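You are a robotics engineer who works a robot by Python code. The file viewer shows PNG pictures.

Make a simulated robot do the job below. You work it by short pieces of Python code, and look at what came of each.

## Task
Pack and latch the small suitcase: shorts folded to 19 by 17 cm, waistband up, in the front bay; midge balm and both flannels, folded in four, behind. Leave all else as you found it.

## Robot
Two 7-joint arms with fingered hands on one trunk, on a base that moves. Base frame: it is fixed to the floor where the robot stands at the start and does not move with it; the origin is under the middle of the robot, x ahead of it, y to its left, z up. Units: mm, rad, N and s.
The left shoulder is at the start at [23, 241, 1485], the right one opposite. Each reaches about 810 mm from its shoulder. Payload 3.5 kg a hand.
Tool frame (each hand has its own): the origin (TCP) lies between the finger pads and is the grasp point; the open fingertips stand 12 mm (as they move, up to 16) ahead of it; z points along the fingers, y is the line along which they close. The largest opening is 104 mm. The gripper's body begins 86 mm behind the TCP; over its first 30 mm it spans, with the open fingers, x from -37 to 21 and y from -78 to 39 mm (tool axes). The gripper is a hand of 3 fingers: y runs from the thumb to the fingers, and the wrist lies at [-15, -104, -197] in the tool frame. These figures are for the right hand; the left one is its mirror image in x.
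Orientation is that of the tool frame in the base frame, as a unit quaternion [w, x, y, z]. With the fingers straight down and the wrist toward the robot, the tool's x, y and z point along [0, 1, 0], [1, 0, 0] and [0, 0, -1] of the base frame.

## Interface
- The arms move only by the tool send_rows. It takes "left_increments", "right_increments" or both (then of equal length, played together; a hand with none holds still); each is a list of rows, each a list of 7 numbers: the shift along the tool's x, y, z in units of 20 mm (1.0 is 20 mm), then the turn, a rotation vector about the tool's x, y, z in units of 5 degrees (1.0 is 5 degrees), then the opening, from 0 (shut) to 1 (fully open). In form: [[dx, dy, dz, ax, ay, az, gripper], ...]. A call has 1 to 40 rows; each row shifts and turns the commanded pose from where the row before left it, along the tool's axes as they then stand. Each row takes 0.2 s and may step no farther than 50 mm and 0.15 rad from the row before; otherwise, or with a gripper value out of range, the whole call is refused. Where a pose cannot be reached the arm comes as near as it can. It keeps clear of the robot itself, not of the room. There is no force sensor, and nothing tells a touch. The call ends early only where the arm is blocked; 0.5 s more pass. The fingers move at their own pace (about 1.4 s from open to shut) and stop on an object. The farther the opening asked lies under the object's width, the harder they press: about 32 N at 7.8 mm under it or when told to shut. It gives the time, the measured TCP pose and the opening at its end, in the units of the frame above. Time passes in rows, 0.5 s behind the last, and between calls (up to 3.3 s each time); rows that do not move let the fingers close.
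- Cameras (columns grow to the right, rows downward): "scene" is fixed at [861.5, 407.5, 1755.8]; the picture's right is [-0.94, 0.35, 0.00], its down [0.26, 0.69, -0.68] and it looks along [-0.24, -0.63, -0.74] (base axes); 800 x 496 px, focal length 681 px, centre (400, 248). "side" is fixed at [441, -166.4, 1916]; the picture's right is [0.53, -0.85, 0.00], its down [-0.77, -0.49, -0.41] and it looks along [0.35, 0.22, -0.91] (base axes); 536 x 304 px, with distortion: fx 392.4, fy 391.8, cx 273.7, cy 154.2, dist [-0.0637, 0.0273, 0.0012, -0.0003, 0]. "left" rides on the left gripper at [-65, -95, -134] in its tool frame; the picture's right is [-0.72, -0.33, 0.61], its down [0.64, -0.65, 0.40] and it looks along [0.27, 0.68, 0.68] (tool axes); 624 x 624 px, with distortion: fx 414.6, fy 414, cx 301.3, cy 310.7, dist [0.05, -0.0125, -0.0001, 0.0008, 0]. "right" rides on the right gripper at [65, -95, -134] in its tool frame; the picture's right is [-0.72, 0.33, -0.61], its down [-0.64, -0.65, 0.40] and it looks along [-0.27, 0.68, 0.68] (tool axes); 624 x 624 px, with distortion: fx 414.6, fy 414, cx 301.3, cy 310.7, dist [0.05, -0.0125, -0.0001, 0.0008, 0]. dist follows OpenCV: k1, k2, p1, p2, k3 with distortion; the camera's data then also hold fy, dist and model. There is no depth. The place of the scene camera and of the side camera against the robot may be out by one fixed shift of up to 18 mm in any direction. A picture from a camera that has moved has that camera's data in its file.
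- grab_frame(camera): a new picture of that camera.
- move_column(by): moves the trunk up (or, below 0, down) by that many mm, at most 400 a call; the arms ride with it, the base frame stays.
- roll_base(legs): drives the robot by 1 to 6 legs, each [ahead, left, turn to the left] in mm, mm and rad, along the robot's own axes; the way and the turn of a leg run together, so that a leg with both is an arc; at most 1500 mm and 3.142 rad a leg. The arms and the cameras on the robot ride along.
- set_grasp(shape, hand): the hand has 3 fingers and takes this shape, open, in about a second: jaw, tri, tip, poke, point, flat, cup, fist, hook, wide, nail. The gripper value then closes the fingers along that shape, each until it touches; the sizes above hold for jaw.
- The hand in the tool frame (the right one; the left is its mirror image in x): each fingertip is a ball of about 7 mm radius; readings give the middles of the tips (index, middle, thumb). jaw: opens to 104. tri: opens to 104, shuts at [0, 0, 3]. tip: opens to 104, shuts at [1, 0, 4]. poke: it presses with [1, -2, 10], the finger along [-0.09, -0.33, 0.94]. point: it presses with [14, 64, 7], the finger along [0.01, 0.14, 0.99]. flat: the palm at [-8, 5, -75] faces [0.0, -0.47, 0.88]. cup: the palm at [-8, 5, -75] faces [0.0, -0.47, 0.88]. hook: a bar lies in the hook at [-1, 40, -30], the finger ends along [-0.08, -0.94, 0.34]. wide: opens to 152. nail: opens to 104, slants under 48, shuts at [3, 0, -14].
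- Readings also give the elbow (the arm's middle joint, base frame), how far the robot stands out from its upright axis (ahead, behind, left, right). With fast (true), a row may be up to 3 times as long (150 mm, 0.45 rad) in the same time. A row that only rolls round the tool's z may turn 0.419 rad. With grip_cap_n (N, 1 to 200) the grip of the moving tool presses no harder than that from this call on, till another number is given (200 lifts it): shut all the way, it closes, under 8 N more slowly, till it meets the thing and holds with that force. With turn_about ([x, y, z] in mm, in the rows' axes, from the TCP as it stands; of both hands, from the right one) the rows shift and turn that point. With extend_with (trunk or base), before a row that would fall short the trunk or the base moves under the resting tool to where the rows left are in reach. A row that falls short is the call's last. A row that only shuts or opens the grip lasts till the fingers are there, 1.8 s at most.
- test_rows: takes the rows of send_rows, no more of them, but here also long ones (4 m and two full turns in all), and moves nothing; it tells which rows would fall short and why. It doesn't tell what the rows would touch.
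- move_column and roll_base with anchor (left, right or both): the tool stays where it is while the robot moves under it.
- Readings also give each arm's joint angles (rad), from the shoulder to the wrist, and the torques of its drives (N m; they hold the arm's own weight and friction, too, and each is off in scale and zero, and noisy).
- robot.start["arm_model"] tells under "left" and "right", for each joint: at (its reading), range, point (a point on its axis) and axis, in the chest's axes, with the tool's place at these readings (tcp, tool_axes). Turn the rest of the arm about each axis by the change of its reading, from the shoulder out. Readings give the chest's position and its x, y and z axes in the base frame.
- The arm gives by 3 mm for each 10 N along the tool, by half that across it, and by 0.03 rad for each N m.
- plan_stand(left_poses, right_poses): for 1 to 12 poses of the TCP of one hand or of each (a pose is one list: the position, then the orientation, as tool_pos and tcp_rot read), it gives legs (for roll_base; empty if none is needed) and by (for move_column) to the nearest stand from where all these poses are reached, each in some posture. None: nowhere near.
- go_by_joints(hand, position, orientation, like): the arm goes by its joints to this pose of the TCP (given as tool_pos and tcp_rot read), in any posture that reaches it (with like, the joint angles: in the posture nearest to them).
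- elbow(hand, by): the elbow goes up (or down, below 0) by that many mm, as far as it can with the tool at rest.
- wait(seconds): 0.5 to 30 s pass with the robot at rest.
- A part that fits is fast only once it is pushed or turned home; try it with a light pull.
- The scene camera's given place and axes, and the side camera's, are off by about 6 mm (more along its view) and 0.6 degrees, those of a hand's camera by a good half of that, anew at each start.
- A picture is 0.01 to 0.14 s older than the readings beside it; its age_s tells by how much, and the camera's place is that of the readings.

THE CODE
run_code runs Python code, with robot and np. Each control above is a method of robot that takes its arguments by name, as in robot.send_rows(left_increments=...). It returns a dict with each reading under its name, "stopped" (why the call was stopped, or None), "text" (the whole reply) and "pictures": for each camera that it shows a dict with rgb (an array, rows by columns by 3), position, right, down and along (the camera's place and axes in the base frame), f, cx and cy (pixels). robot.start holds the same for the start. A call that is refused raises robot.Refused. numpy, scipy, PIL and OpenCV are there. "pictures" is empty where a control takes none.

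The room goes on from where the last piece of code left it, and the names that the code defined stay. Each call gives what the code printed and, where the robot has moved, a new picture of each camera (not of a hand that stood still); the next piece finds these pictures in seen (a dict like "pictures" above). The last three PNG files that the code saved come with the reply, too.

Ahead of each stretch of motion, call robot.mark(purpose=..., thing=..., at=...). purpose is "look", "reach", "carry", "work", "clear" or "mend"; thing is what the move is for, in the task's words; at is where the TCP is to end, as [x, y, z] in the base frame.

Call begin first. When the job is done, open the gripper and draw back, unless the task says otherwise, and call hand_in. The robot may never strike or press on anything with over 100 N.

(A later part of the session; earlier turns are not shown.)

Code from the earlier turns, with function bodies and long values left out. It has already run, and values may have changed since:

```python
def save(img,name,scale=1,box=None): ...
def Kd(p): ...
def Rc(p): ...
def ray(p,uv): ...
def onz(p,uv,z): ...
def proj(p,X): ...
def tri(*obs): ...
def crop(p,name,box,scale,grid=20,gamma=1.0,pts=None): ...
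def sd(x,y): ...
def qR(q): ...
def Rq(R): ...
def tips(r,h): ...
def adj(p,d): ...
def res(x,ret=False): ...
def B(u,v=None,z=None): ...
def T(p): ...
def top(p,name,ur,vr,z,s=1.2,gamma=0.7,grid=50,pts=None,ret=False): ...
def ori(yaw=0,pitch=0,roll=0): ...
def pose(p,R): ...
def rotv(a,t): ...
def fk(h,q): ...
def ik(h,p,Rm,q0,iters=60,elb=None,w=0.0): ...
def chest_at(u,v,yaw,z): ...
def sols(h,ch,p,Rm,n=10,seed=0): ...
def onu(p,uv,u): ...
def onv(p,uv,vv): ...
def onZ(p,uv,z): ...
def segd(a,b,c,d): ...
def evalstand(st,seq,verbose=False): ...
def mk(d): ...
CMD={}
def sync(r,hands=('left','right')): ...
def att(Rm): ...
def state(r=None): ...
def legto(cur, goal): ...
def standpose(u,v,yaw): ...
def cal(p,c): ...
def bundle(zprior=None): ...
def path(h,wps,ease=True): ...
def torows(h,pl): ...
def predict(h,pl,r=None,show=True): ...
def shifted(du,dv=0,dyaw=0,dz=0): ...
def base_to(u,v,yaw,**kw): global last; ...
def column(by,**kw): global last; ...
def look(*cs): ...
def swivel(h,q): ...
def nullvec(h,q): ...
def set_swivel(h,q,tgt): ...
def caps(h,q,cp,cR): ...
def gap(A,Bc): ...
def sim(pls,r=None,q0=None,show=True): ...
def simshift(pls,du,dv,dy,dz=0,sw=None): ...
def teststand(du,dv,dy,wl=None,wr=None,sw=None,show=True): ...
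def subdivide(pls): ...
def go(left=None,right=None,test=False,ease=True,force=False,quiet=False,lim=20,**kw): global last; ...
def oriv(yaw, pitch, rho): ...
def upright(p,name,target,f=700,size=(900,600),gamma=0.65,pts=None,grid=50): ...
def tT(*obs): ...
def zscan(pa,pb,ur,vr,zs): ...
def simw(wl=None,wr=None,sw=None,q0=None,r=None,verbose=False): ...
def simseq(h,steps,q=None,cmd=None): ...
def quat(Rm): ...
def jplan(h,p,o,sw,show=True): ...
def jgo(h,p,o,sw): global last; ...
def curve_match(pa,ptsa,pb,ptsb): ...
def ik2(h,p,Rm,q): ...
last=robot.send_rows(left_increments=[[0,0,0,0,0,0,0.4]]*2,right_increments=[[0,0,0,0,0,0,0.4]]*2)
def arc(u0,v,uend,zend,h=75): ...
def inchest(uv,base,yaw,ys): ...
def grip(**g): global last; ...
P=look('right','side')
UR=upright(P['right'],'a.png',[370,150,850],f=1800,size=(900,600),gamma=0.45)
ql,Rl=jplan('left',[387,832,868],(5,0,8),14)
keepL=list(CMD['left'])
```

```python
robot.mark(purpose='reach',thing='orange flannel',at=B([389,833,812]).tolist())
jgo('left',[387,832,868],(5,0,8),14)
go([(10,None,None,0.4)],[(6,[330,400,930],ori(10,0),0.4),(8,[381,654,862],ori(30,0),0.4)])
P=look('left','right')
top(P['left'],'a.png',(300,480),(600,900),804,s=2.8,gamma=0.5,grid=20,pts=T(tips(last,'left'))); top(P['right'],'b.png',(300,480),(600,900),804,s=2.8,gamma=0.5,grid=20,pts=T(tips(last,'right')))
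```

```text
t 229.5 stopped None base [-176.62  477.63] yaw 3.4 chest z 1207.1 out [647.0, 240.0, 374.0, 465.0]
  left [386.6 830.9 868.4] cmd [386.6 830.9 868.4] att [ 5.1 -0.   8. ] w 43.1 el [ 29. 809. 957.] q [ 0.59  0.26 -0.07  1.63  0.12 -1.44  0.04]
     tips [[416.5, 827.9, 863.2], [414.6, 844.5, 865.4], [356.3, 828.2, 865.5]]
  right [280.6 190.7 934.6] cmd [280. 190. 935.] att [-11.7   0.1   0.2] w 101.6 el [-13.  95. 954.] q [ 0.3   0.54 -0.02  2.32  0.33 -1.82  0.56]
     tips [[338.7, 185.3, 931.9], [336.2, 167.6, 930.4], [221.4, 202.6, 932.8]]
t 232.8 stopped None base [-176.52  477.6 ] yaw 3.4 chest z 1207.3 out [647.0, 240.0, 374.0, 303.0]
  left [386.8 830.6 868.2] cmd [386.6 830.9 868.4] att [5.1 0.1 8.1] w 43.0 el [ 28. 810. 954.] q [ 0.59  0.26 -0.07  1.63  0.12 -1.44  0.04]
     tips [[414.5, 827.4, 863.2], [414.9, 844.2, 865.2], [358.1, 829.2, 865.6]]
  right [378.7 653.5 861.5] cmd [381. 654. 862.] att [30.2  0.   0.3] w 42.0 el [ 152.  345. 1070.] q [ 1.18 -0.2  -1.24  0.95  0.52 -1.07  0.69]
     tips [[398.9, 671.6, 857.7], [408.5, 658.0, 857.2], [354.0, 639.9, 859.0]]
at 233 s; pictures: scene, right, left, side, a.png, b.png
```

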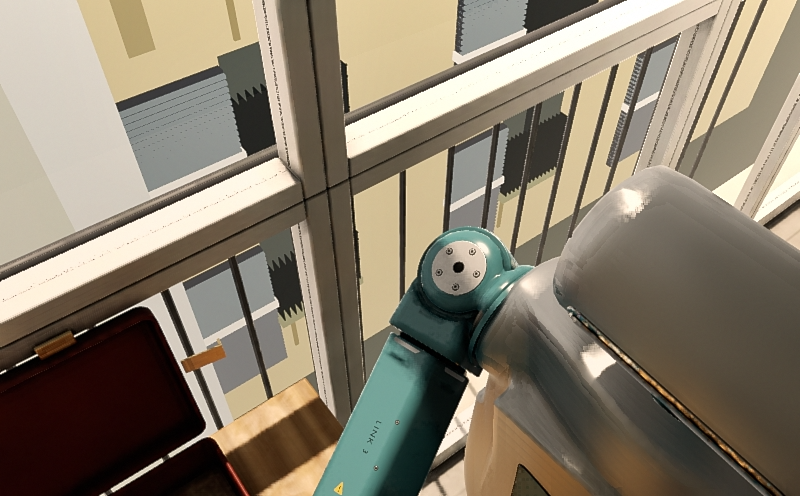

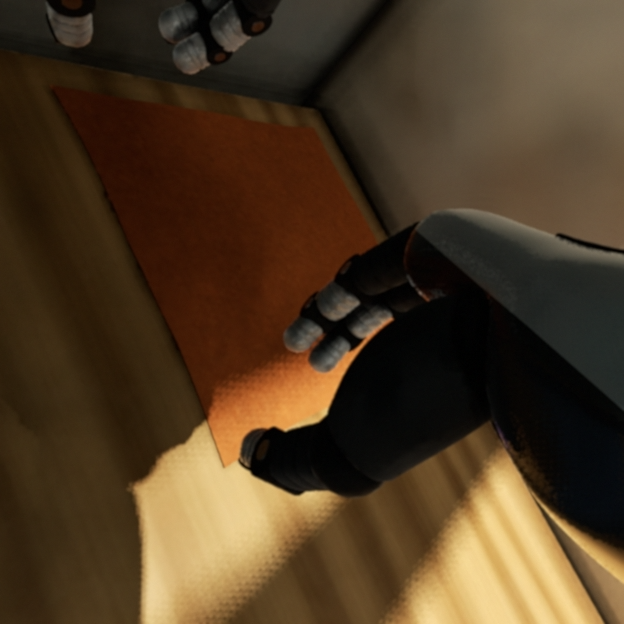

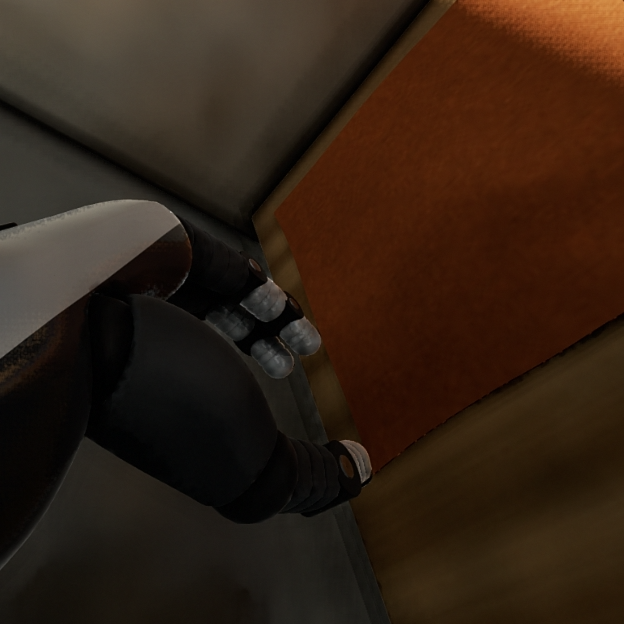

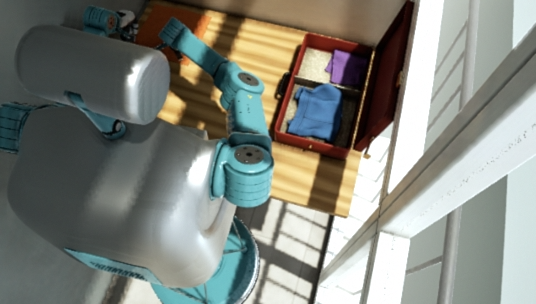

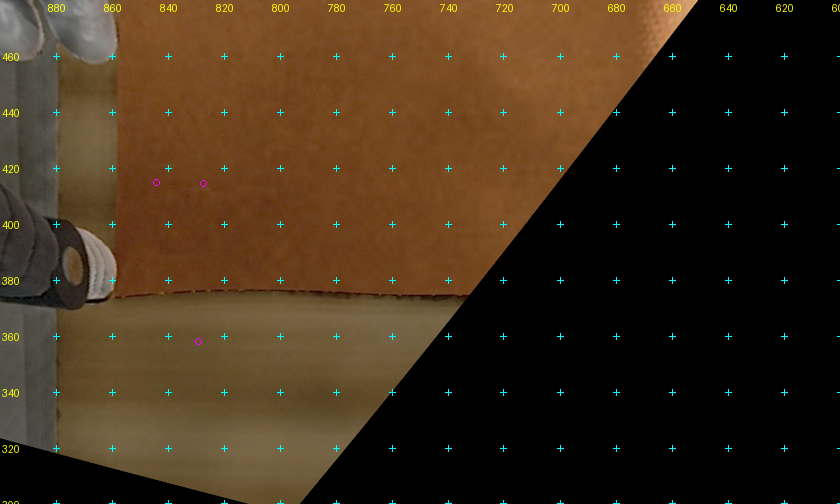

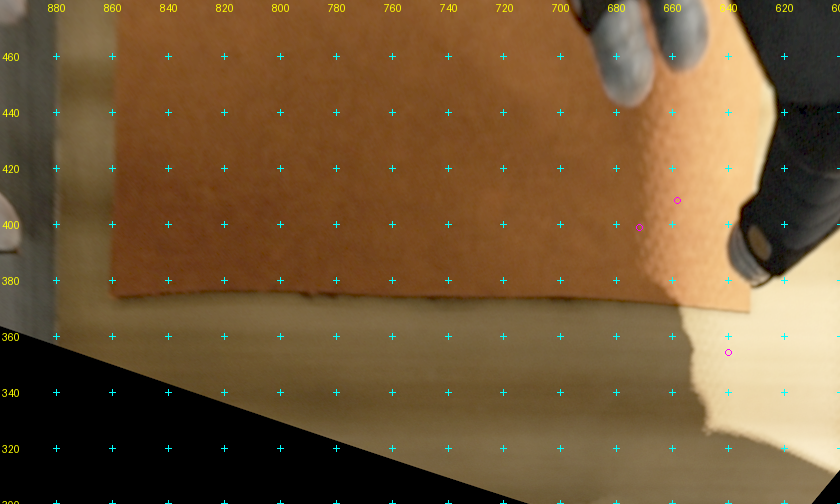

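```python
go([(4,[392,835,812],None,None)],[(4,[388,655,812],None,None)])
grip(left=0,right=0,grip_cap_n=20)
if max(last['left_width'],last['right_width'])>3: grip(left=0,right=0)
robot.mark(purpose='work',thing='orange flannel',at=B([345,640,835]).tolist())
go([(3,[370,815,830],None,None)],[(3,[367,635,830],None,None)])
P=look('left','right')
UL=upright(P['left'],'a.png',[390,740,820],f=480,size=(900,600),gamma=0.45); UR=upright(P['right'],'b.png',[390,720,820],f=480,size=(900,600),gamma=0.45)
```

```text
t 234.1 stopped None base [-176.62  477.63] yaw 3.4 chest z 1206.8 out [652.0, 240.0, 369.0, 305.0]
  left [391.1 835.1 812.1] cmd [392. 835. 812.] att [4.9 0.3 8.1] w 43.2 el [ 17. 805. 944.] q [ 0.55  0.25 -0.08  1.49  0.1  -1.25  0.04]
     tips [[418.7, 832.1, 808.8], [419.2, 848.6, 809.3], [362.3, 833.7, 809.4]]
  right [387.9 655.5 812. ] cmd [388. 655. 812.] att [30.2  0.2  0.2] w 42.0 el [ 151.  365. 1079.] q [ 1.23 -0.26 -1.48  0.72  0.68 -0.84  0.74]
     tips [[408.1, 673.7, 808.3], [417.7, 660.1, 807.7], [363.2, 642.0, 809.4]]
t 235.5 None {'left': 11.7, 'right': 11.8}
t 236.2 None {'left': 0.0, 'right': 0.0}
t 237.5 stopped None base [-176.62  477.63] yaw 3.4 chest z 1206.8 out [610.0, 240.0, 365.0, 298.0]
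  left [370.  815.5 829.1] cmd [370. 815. 830.] att [5.  0.1 8.1] w 0.0 el [  0. 800. 937.] q [ 0.49  0.24 -0.09  1.66  0.07 -1.36  0.07]
     tips [[372.3, 809.3, 824.6], [370.7, 826.5, 826.4], [363.4, 816.0, 826.1]]
  right [366.9 635.4 829.3] cmd [367. 635. 830.] att [30.2  0.2  0.2] w 0.0 el [ 166.  319. 1071.] q [ 1.23 -0.1  -1.48  1.06  0.61 -0.99  0.87]
     tips [[364.9, 640.8, 824.9], [372.5, 627.5, 823.7], [359.8, 631.8, 824.8]]
at 238 s; pictures: scene, right, left, side, a.png, b.png
```

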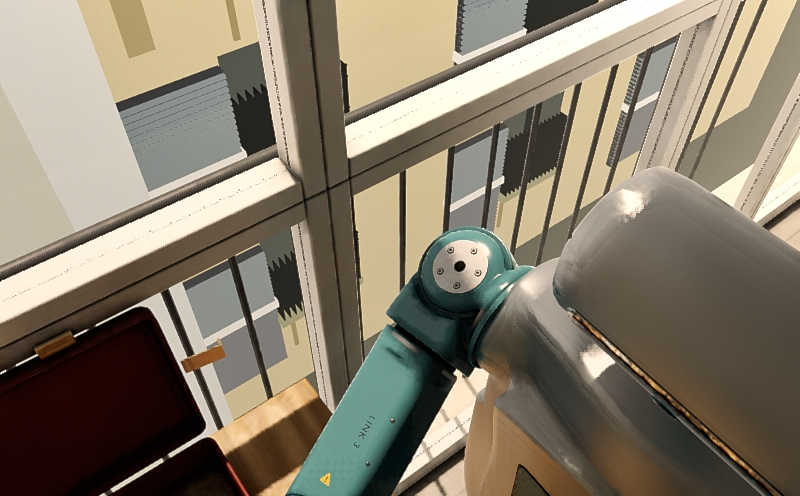

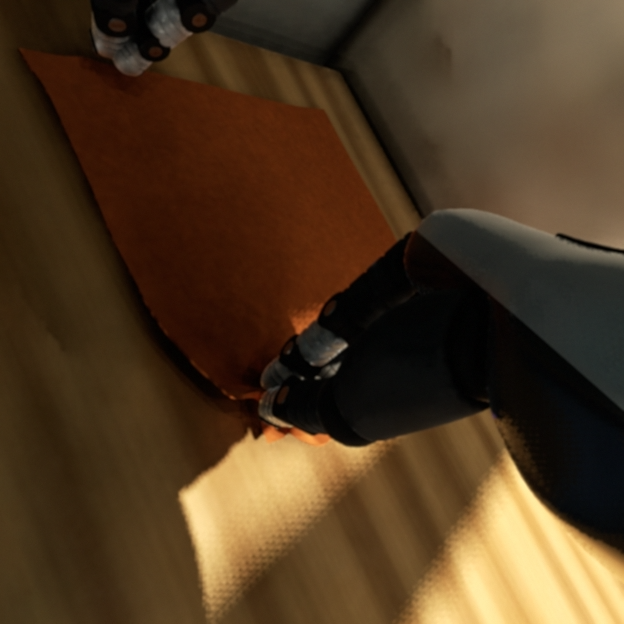

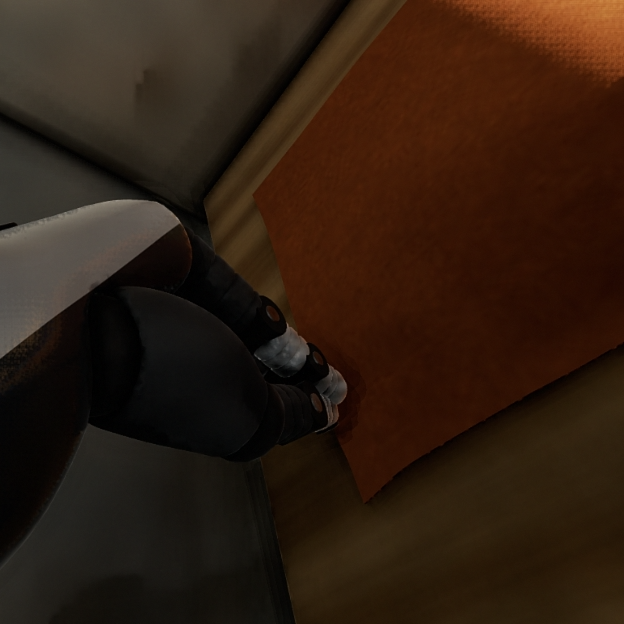

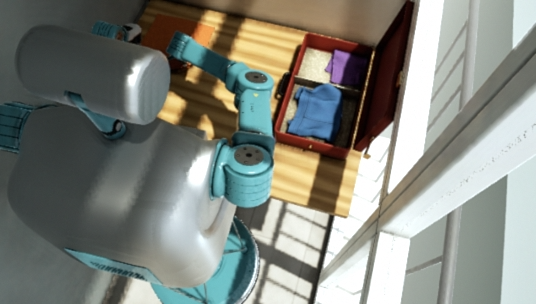

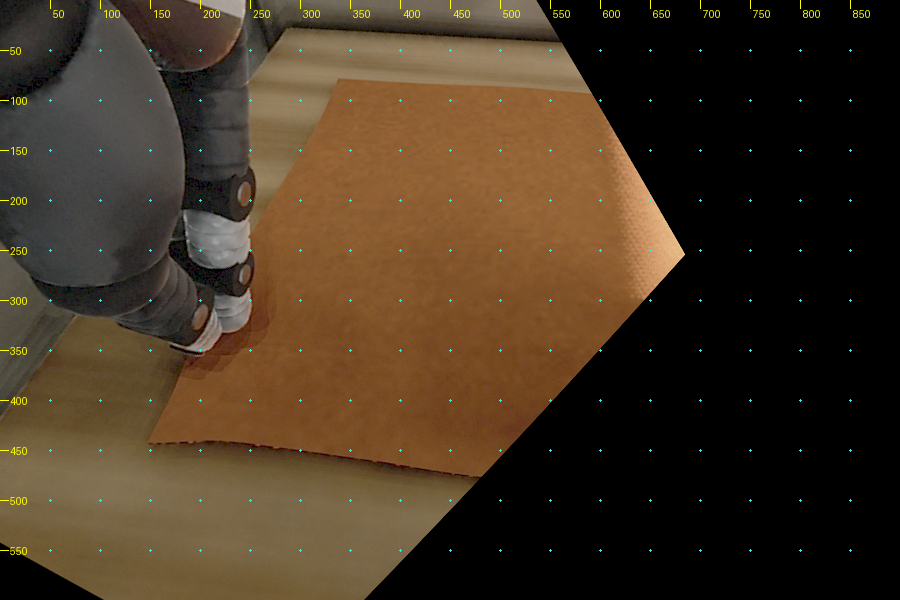

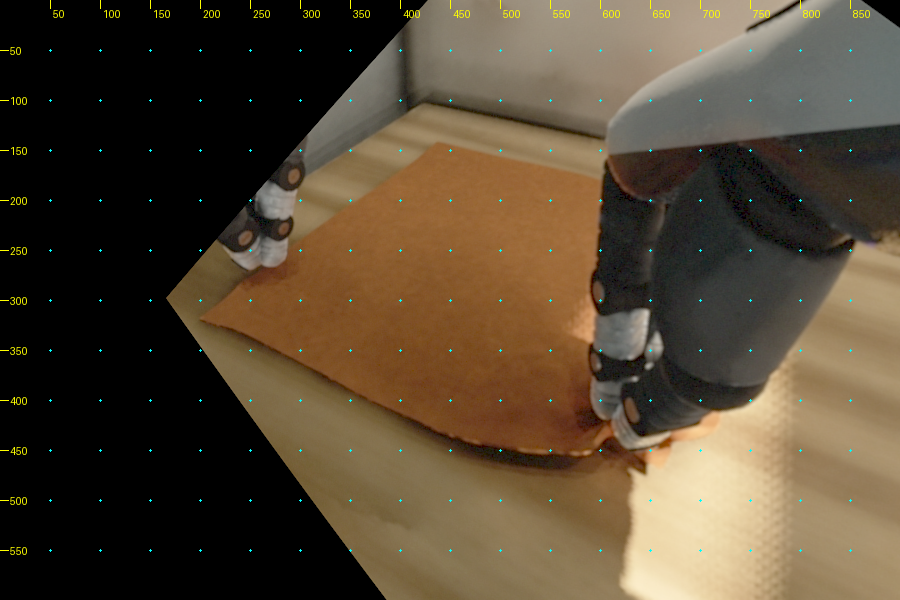

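```python
print([onZ(UL,p,804).round().tolist() for p in [(149,443),(230,441),(480,476),(338,79),(250,240)]],[onZ(UR,p,804).round().tolist() for p in [(201,320),(435,143)]])
```

```text
[[336.0, 828.0, 804.0], [339.0, 804.0, 804.0], [337.0, 725.0, 804.0], [563.0, 827.0, 804.0], [425.0, 830.0, 804.0]] [[336.0, 826.0, 804.0], [559.0, 826.0, 804.0]]
at 238 s; pictures: none, as the robot has not moved
```

```python
robot.mark(purpose='mend',thing='orange flannel',at=B([361,803,811]).tolist())
go([(4,[361,803,830],ori(1,0,0),0.52),(3,[361,803,811.5],None,None)])
grip(left=0); 
if last['left_width']>3: grip(left=0)
robot.mark(purpose='work',thing='orange flannel',at=B([345,640,835]).tolist())
go([(3,[335,780,830],None,None)],[(3,[335,606,830],None,None)])
P=look('left','right')
UL=upright(P['left'],'a.png',[360,700,820],f=480,size=(900,600),gamma=0.45); UR=upright(P['right'],'b.png',[360,690,820],f=480,size=(900,600),gamma=0.45)
```

```text
t 239.6 stopped None base [-176.52  477.6 ] yaw 3.4 chest z 1206.8 out [623.0, 240.0, 368.0, 298.0]
  left [360.7 804.1 812.7] cmd [361.  803.  811.5] att [0.9 0.3 0.1] w 52.2 el [-15. 803. 931.] q [ 0.43  0.25 -0.02  1.65  0.26 -1.29 -0.  ]
     tips [[393.1, 798.1, 809.1], [394.9, 815.6, 808.9], [325.7, 803.3, 808.6]]
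  right [366.8 635.6 829.6] cmd [367. 635. 830.] att [30.2  0.   0.3] w 0.0 el [ 168.  318. 1070.] q [ 1.23 -0.1  -1.48  1.05  0.61 -0.98  0.87]
     tips [[364.8, 641.0, 825.2], [372.5, 627.7, 824.0], [359.8, 632.0, 825.1]]
t 240.7 None {'left': 23.1}
t 241.5 None {'left': 0.0}
t 242.9 stopped None base [-176.62  477.63] yaw 3.4 chest z 1206.8 out [571.0, 240.0, 363.0, 298.0]
  left [334.9 781.1 828.5] cmd [335. 780. 830.] att [1.1 0.2 0.1] w 0.0 el [-33. 800. 924.] q [ 0.37  0.23 -0.04  1.82  0.22 -1.39  0.05]
     tips [[337.4, 773.9, 824.3], [335.5, 790.5, 825.4], [327.1, 779.1, 824.8]]
  right [334.  607.7 829.8] cmd [335. 606. 830.] att [30.2  0.2  0.2] w 0.0 el [ 164.  277. 1059.] q [ 1.19  0.04 -1.49  1.34  0.54 -1.09  0.97]
     tips [[332.0, 613.1, 825.4], [339.7, 599.7, 824.2], [327.0, 604.0, 825.3]]
at 243 s; pictures: scene, right, left, side, a.png, b.png
```

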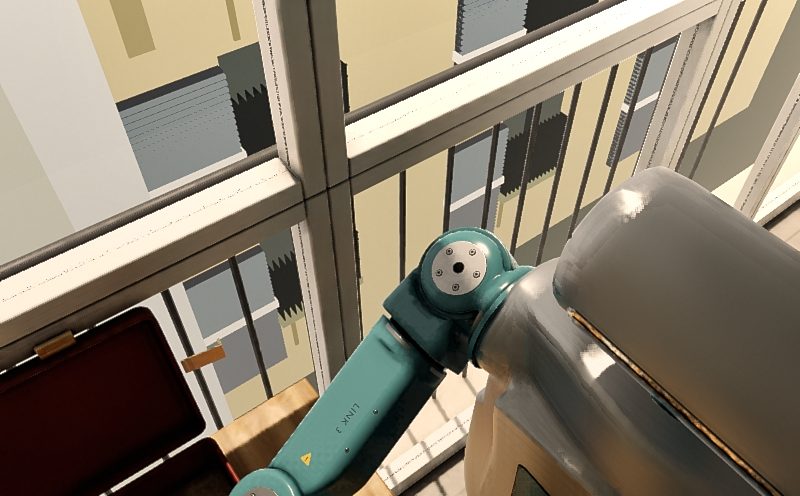

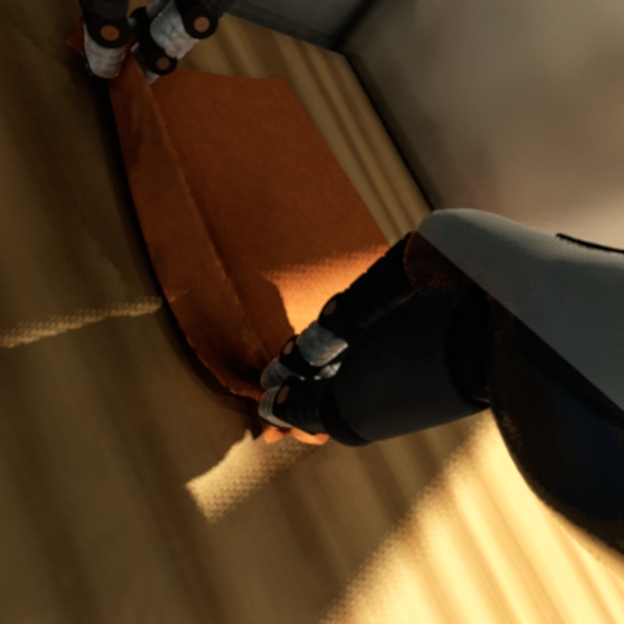

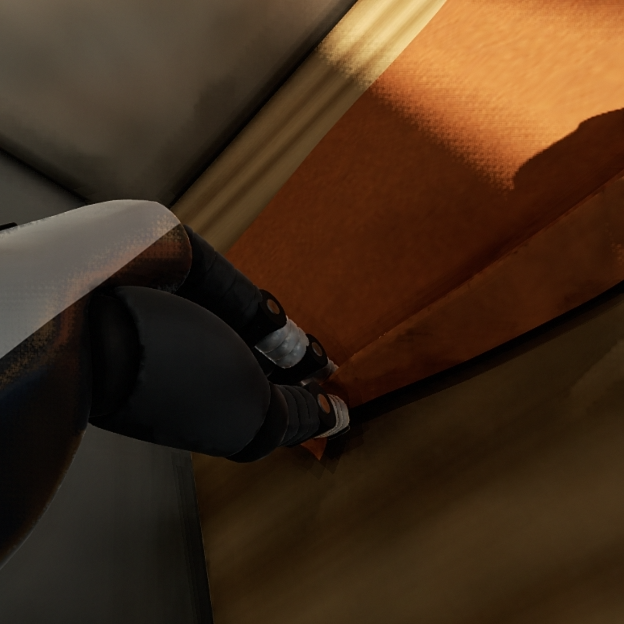

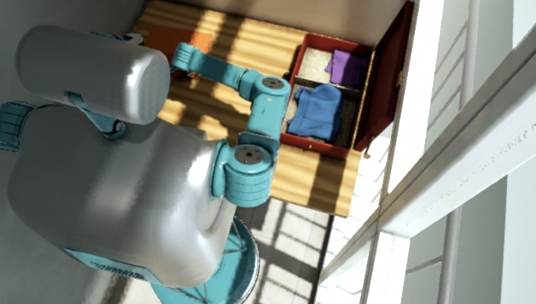

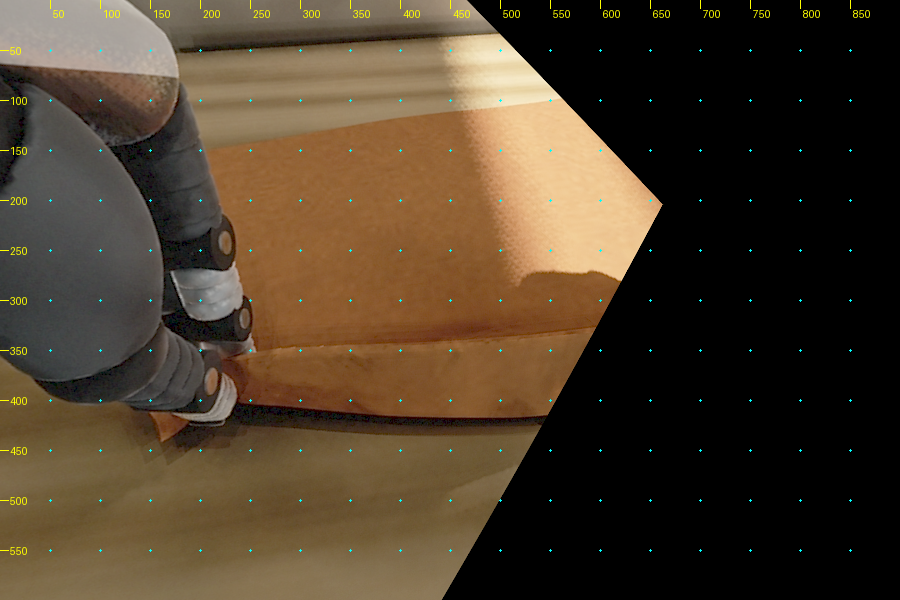

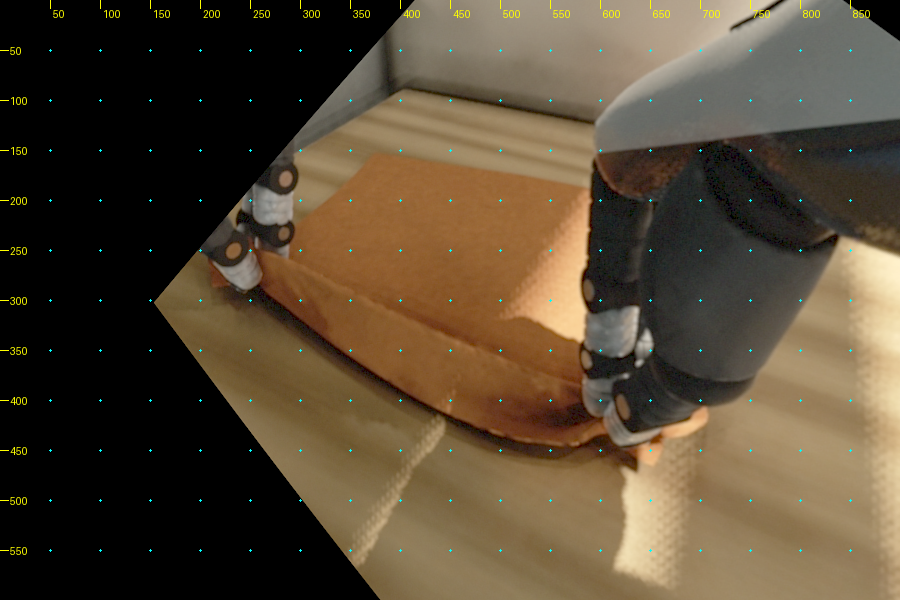

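```python
wl=[(5,[272,672,828],ori(-4,0),None),(4,[208,645,828],ori(-8,0),None),(3,[222,645,858],None,None),(3,[265,645,874],ori(-8,-12),None)]
wr=[(5,[266,497,828],ori(25,0),None),(4,[200,469,828],ori(22,0),None),(3,[214,469,860],None,None),(3,[260,469,878],ori(22,-12),None)]
go(wl,wr)
P=look('left','right')
top(P['left'],'a.png',(200,440),(400,720),804,s=2.4,gamma=0.5,grid=20); top(P['right'],'b.png',(200,440),(400,720),804,s=2.4,gamma=0.5,grid=20)
```

```text
t 246.5 stopped None base [-176.62  477.63] yaw 3.4 chest z 1207.2 out [513.0, 240.0, 356.0, 403.0]
  left [265.3 644.1 871.9] cmd [265. 645. 874.] att [ -8.1 -12.1  -0.1] w 0.0 el [  3. 786. 936.] q [ 0.49  0.21 -0.43  2.02  0.25 -1.83  0.34]
     tips [[265.7, 636.6, 867.3], [266.7, 653.3, 868.7], [256.7, 643.4, 869.9]]
  right [260.6 470.  877.4] cmd [260. 469. 878.] att [ 22.5 -12.2   0.2] w 0.0 el [ 160.  158. 1072.] q [ 1.2   0.44 -1.39  1.93  0.75 -1.48  1.09]
     tips [[259.1, 476.4, 872.7], [265.3, 461.1, 872.6], [252.5, 467.1, 874.7]]
at 247 s; pictures: scene, right, left, side, a.png, b.png
```

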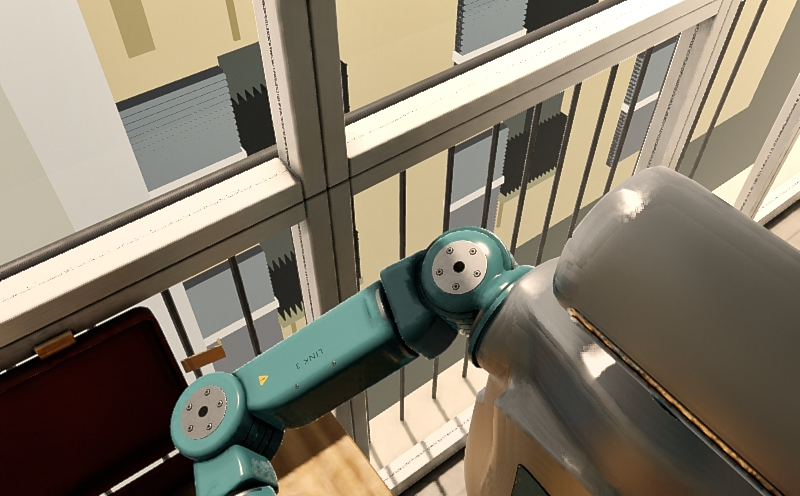

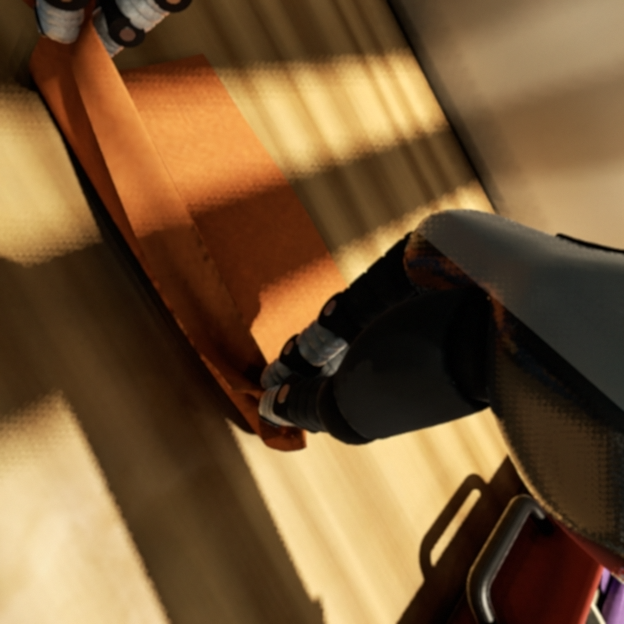

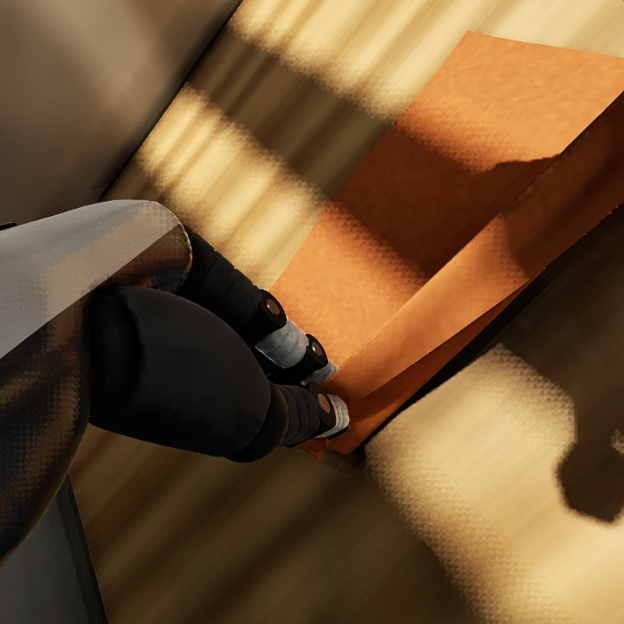

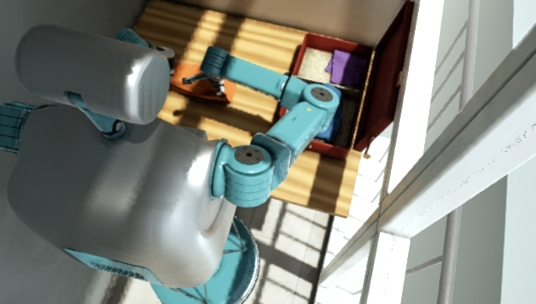

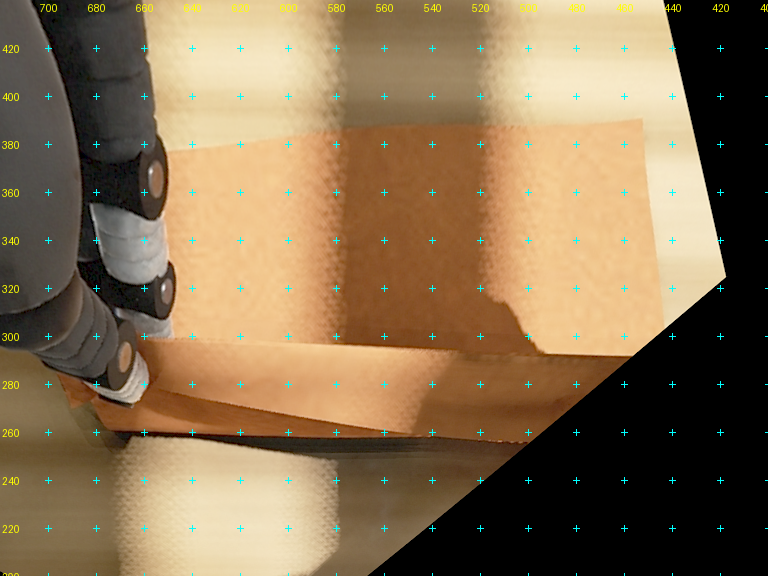

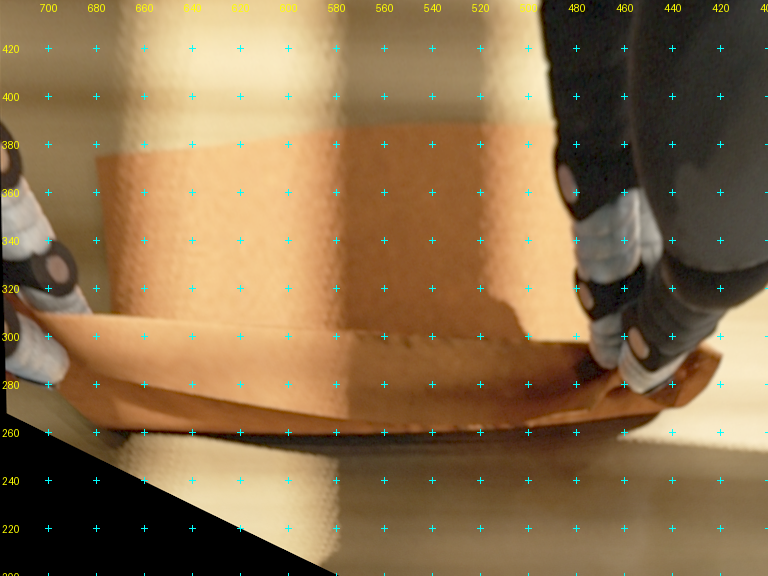

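```python
wl=[(3,[305,653,856],ori(-6,-12),None),(3,[326,656,826],ori(-4,-8),None)]
wr=[(3,[322,474,858],ori(18,-12),None),(3,[349,477,826],ori(16,-8),None)]
go(wl,wr)
go([(5,[326,656,829],ori(-4,2),0.45)],[(5,[349,477,829],ori(14,2),0.45)])
P=look('left','right')
top(P['left'],'a.png',(220,440),(410,720),806,s=2.6,gamma=0.5,grid=20,pts=T(tips(last,'left'))); top(P['right'],'b.png',(220,440),(410,720),806,s=2.6,gamma=0.5,grid=20,pts=T(tips(last,'right')))
```

```text
t 251.8 stopped None base [-176.52  477.6 ] yaw 3.4 chest z 1207.1 out [582.0, 240.0, 365.0, 376.0]
  left [325.7 656.4 825.6] cmd [326. 656. 826.] att [-4.  -8.2  0. ] w 0.0 el [ 16. 791. 946.] q [ 0.55  0.24 -0.47  1.75  0.23 -1.54  0.39]
     tips [[326.9, 649.0, 821.1], [326.6, 665.7, 822.4], [317.3, 655.1, 823.1]]
  right [349.6 478.7 825.1] cmd [349. 477. 826.] att [16.8 -8.1 -0. ] w 0.0 el [ 163.  189. 1062.] q [ 1.18  0.33 -1.42  1.52  0.66 -1.24  1.02]
     tips [[349.0, 485.3, 820.5], [353.7, 469.4, 820.4], [341.4, 476.7, 821.8]]
t 253.2 stopped None base [-176.52  477.6 ] yaw 3.4 chest z 1207.1 out [590.0, 240.0, 378.0, 389.0]
  left [326.2 656.9 828.7] cmd [326. 656. 829.] att [-3.9  2.  -0.1] w 38.9 el [-16. 800. 928.] q [ 0.43  0.28 -0.48  1.88  0.13 -1.38  0.43]
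     tips [[355.7, 649.1, 825.7], [356.4, 666.4, 825.6], [297.0, 658.6, 824.8]]
  right [349.3 477.  826.7] cmd [349. 477. 829.] att [14.4  2.1  0.2] w 40.8 el [ 154.  175. 1050.] q [ 1.11  0.38 -1.44  1.67  0.4  -1.23  1.19]
     tips [[375.9, 490.0, 823.7], [380.1, 473.5, 823.7], [320.5, 469.2, 821.5]]
at 253 s; pictures: scene, right, left, side, a.png, b.png
```

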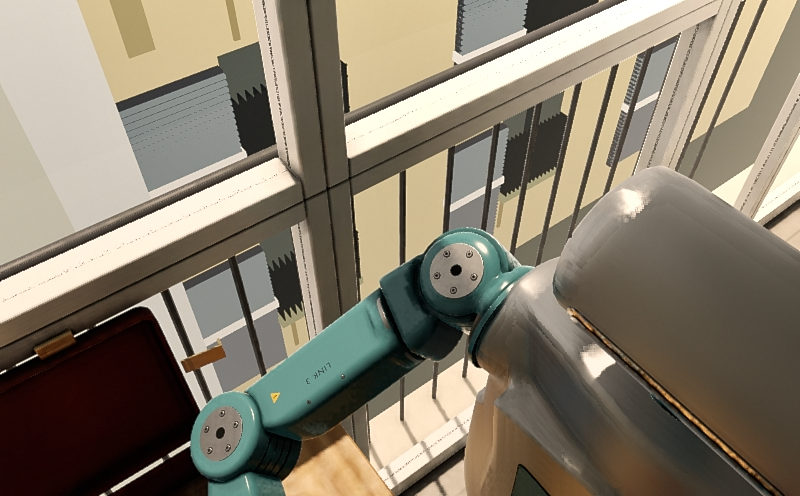

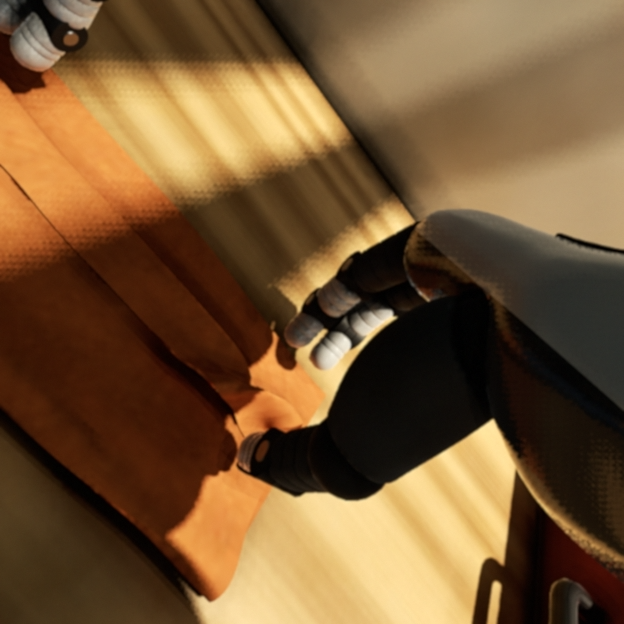

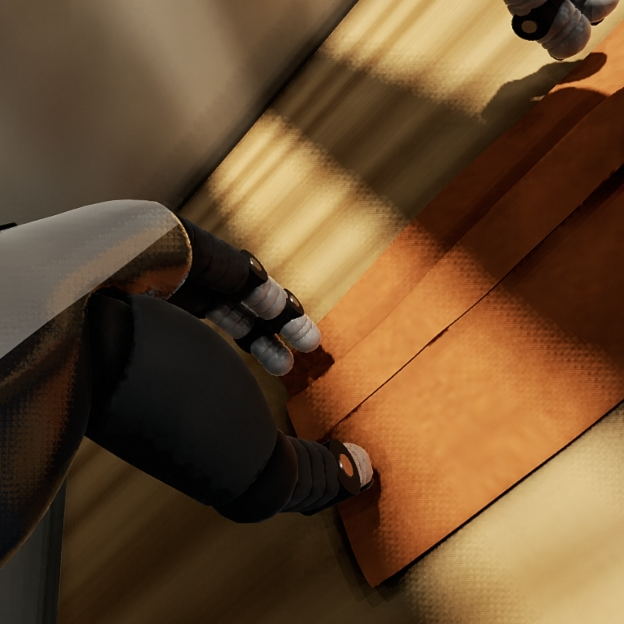

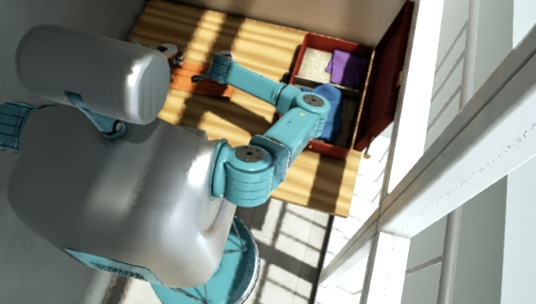

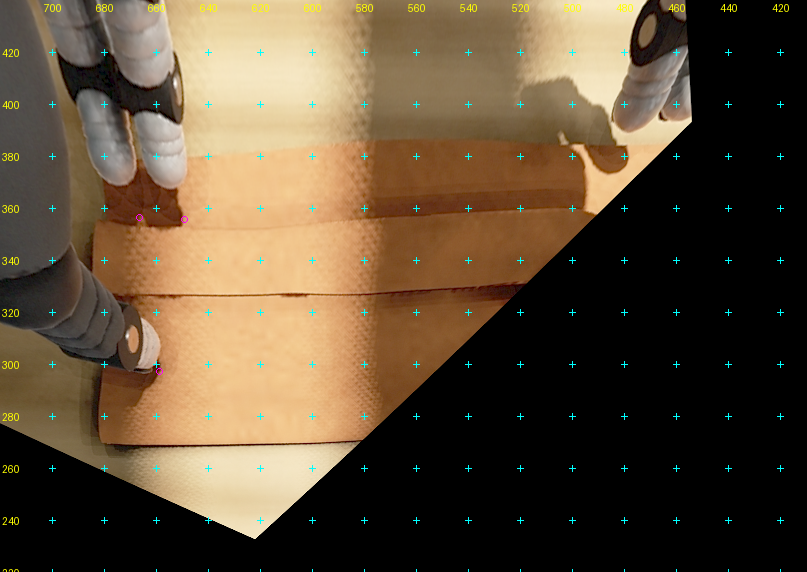

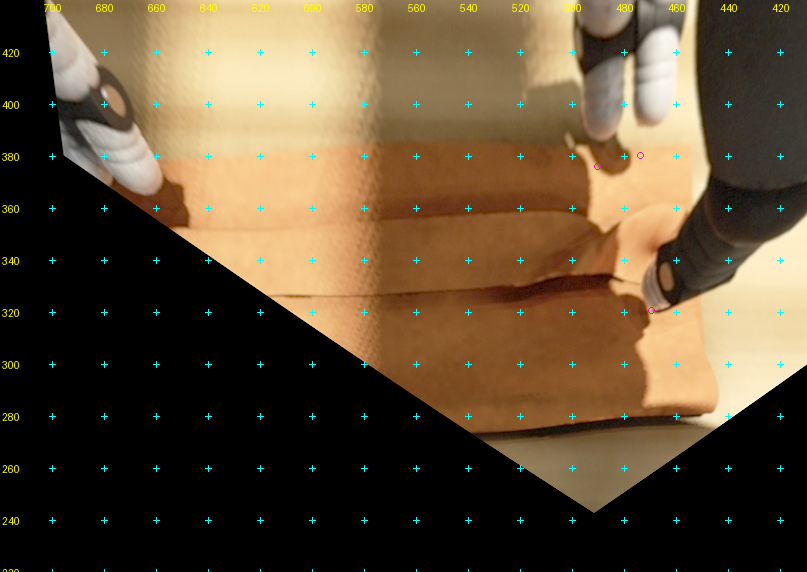

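```python
wl=[(2,[332,652,818],None,None),(5,[418,652,818],None,None),(4,[405,690,890],ori(-8,5),None)]
wr=[(2,[346,482,818.5],None,None),(5,[424,484,818.5],None,None),(4,[400,490,880],ori(35,3),0.55)]
go(wl,wr)
P=look('left','right','side')
top(P['left'],'a.png',(220,460),(410,720),805,s=2.6,gamma=0.5,grid=20); top(P['right'],'b.png',(220,460),(410,720),805,s=2.6,gamma=0.5,grid=20); top(P['side'],'c.png',(220,460),(410,720),805,s=2.6,gamma=0.6,grid=20)
```

```text
t 255.9 stopped None base [-176.52  477.6 ] yaw 3.4 chest z 1205.7 out [657.0, 240.0, 404.0, 399.0]
  left [404.8 692.6 889.6] cmd [405. 690. 890.] att [-7.8  4.8  0.2] w 43.7 el [ 50. 825. 975.] q [ 0.7   0.35 -0.47  1.68  0.36 -1.33  0.31]
     tips [[434.5, 682.2, 888.4], [436.8, 699.9, 888.6], [374.9, 696.1, 884.1]]
  right [398.7 491.7 878.8] cmd [400. 490. 880.] att [35.4  3.3 -0.1] w 55.9 el [ 173.  170. 1089.] q [ 1.28  0.4  -1.42  1.51  0.78 -0.94  0.67]
     tips [[424.6, 517.6, 877.5], [433.6, 504.4, 877.0], [369.2, 471.1, 873.7]]
at 256 s; pictures: scene, right, left, side, a.png, b.png, c.png
```

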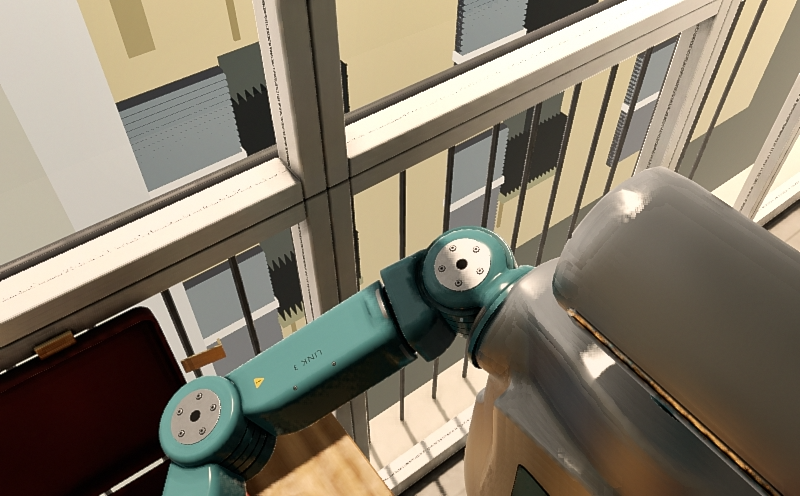

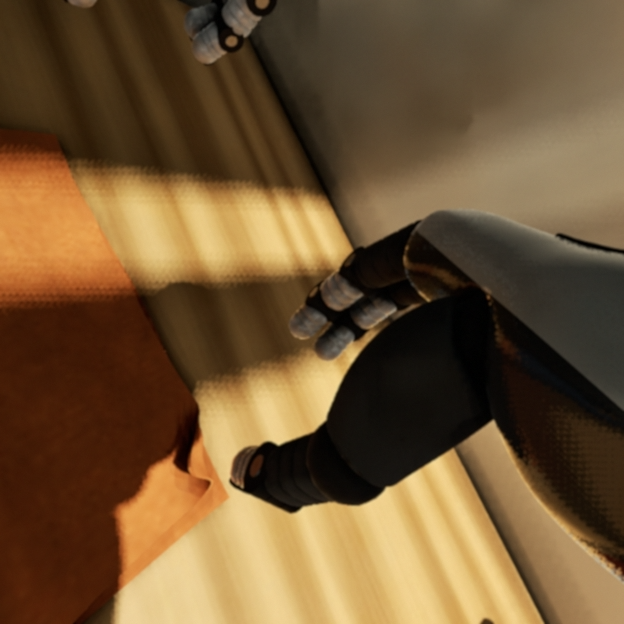

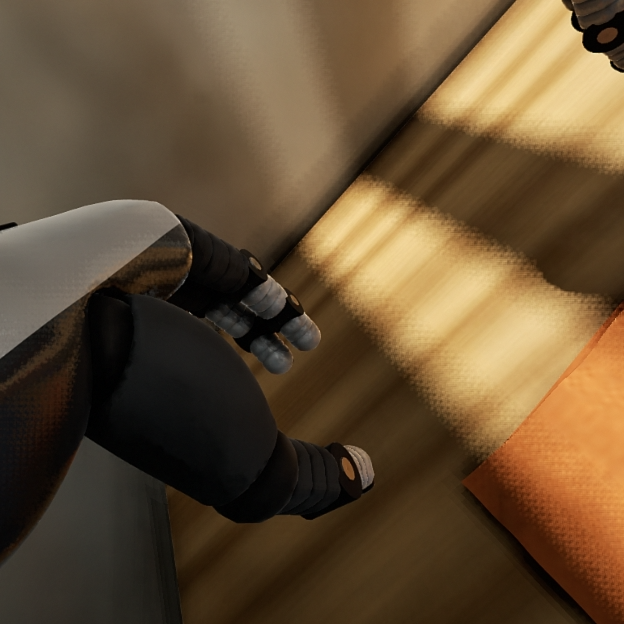

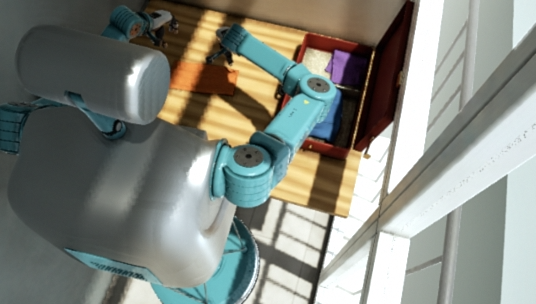

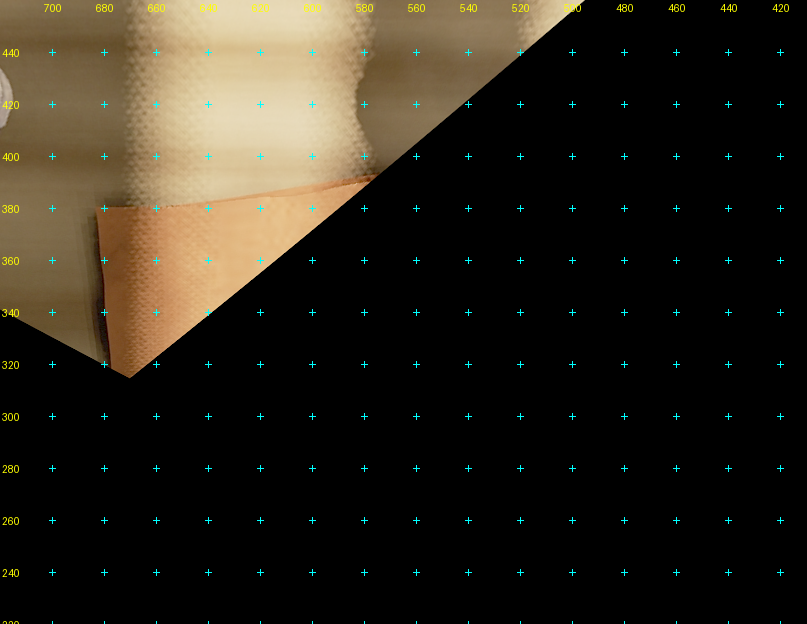

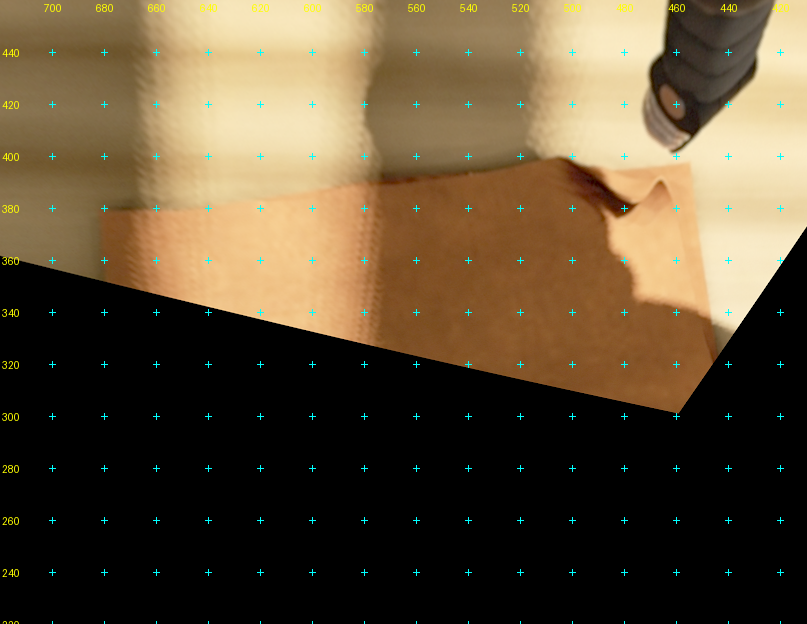

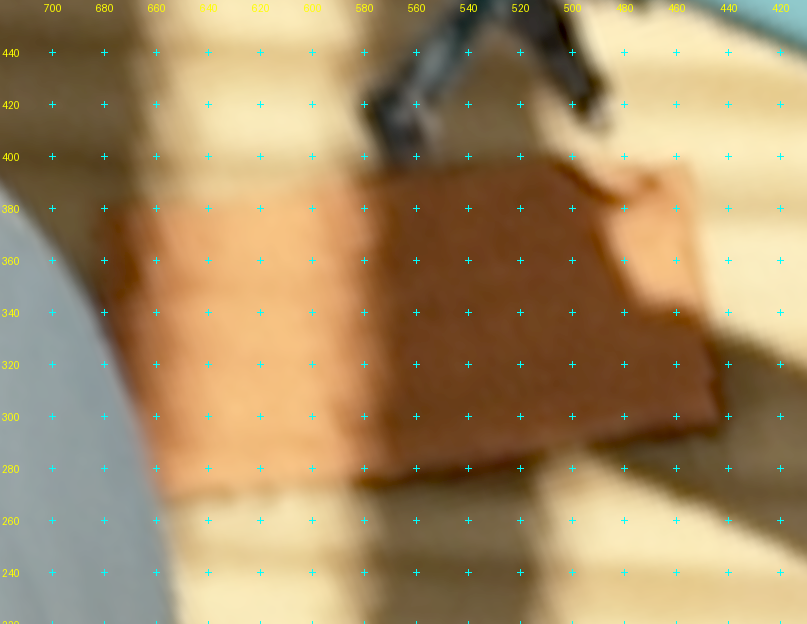

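```python
qr,Rr=jplan('right',[341,563,858],(95,0,-4),27)
keep=list(CMD['right']); CMD['right']=[B([341,563,858]),Rr,0.66]
q=simseq('right',[[(3,[341,563,813],None,None)],[(6,[350,520,925],ori(85,0,0),None)],[(5,[400,400,982],ori(55,8,0),None),(8,[415,185,985],ori(-12,10),None)],[(4,[420,119,915],ori(-10,8),None)],[(7,[505,117,836],ori(-6,8),None)]],q=qr)
CMD['right']=keep
```

```text
q [ 0.93 -0.05 -0.65  1.15  0.92 -1.4  -0.96] 0.1
  tcp [399. 491. 879.] el [ 175.  169. 1091.] wr [ 313.  412. 1070.] cam [ 277.  485. 1007.]
  tcp [398. 505. 883.] el [ 173.  191. 1076.] wr [ 320.  429. 1078.] cam [ 276.  491. 1009.]
  tcp [394. 517. 884.] el [ 169.  212. 1061.] wr [ 327.  441. 1083.] cam [ 275.  492. 1011.]
  tcp [386. 528. 882.] el [ 163.  232. 1047.] wr [ 335.  450. 1085.] cam [ 274.  488. 1012.]
  tcp [375. 539. 876.] el [ 154.  252. 1034.] wr [ 342.  455. 1081.] cam [ 274.  481. 1009.]
  tcp [360. 550. 868.] el [ 144.  272. 1021.] wr [ 347.  458. 1071.] cam [ 274.  471. 1001.]
  tcp [341. 563. 858.] el [ 132.  291. 1010.] wr [ 351.  459. 1056.] cam [275. 462. 987.]
 [341. 563. 813.] el [ 124.  296. 1002.] wr [ 352.  459. 1011.] [ 0.89 -0.07 -0.66  1.03  0.92 -1.3  -1.06] sw 27 0 {'wall': 292.0, 'win': 216.0, 'back': 223.0, 'mg': 0.33, 'low': 872.0}
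 [350. 520. 925.] el [ 144.  264. 1020.] wr [ 356.  415. 1122.] [ 0.97  0.03 -0.56  1.34  0.94 -1.56 -0.71] sw 27 0 {'wall': 295.0, 'win': 216.0, 'back': 219.0, 'mg': 0.34, 'low': 881.0}
 [415. 185. 985.] el [ 75. 137. 978.] wr [ 278.  199. 1161.] [ 0.66  0.41 -0.09  1.92  0.17 -1.63  0.39] sw 22 0 {'wall': 344.0, 'win': 100.0, 'back': 171.0, 'mg': 0.37, 'low': 917.0}
 [420. 119. 915.] el [ 40. 109. 969.] wr [ 289.  127. 1096.] [ 0.52  0.49  0.02  1.75  0.31 -1.37  0.26] sw 24 0 {'wall': 602.0, 'win': 72.0, 'back': 166.0, 'mg': 0.41, 'low': 908.0}
 [505. 117. 836.] el [ 95. 138. 994.] wr [ 373.  116. 1017.] [ 0.75  0.41 -0.09  1.12  0.33 -0.96  0.08] sw 21 0 {'wall': 604.0, 'win': 73.0, 'back': 81.0, 'mg': 0.65, 'low': 893.0}
at 256 s; pictures: none, as the robot has not moved
```

```python
print(state())
P=look('left','right','side','scene')
import inspect
from PIL import Image
Image.fromarray(P['scene']['rgb']).save('a.png')
Image.fromarray(P['side']['rgb']).save('b.png')
Image.fromarray(P['right']['rgb']).save('c.png')
```

```text
t 255.9 stopped None base [-176.52  477.6 ] yaw 3.4 chest z 1205.7 out [657.0, 240.0, 404.0, 399.0]
  left [404.8 692.6 889.6] cmd [405. 690. 890.] att [-7.8  4.8  0.2] w 43.7 el [ 50. 825. 975.] q [ 0.7   0.35 -0.47  1.68  0.36 -1.33  0.31]
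     tips [[434.5, 682.2, 888.4], [436.8, 699.9, 888.6], [374.9, 696.1, 884.1]]
  right [398.7 491.7 878.8] cmd [400. 490. 880.] att [35.4  3.3 -0.1] w 55.9 el [ 173.  170. 1089.] q [ 1.28  0.4  -1.42  1.51  0.78 -0.94  0.67]
     tips [[424.6, 517.6, 877.5], [433.6, 504.4, 877.0], [369.2, 471.1, 873.7]]
None
at 256 s; pictures: a.png, b.png, c.png
```

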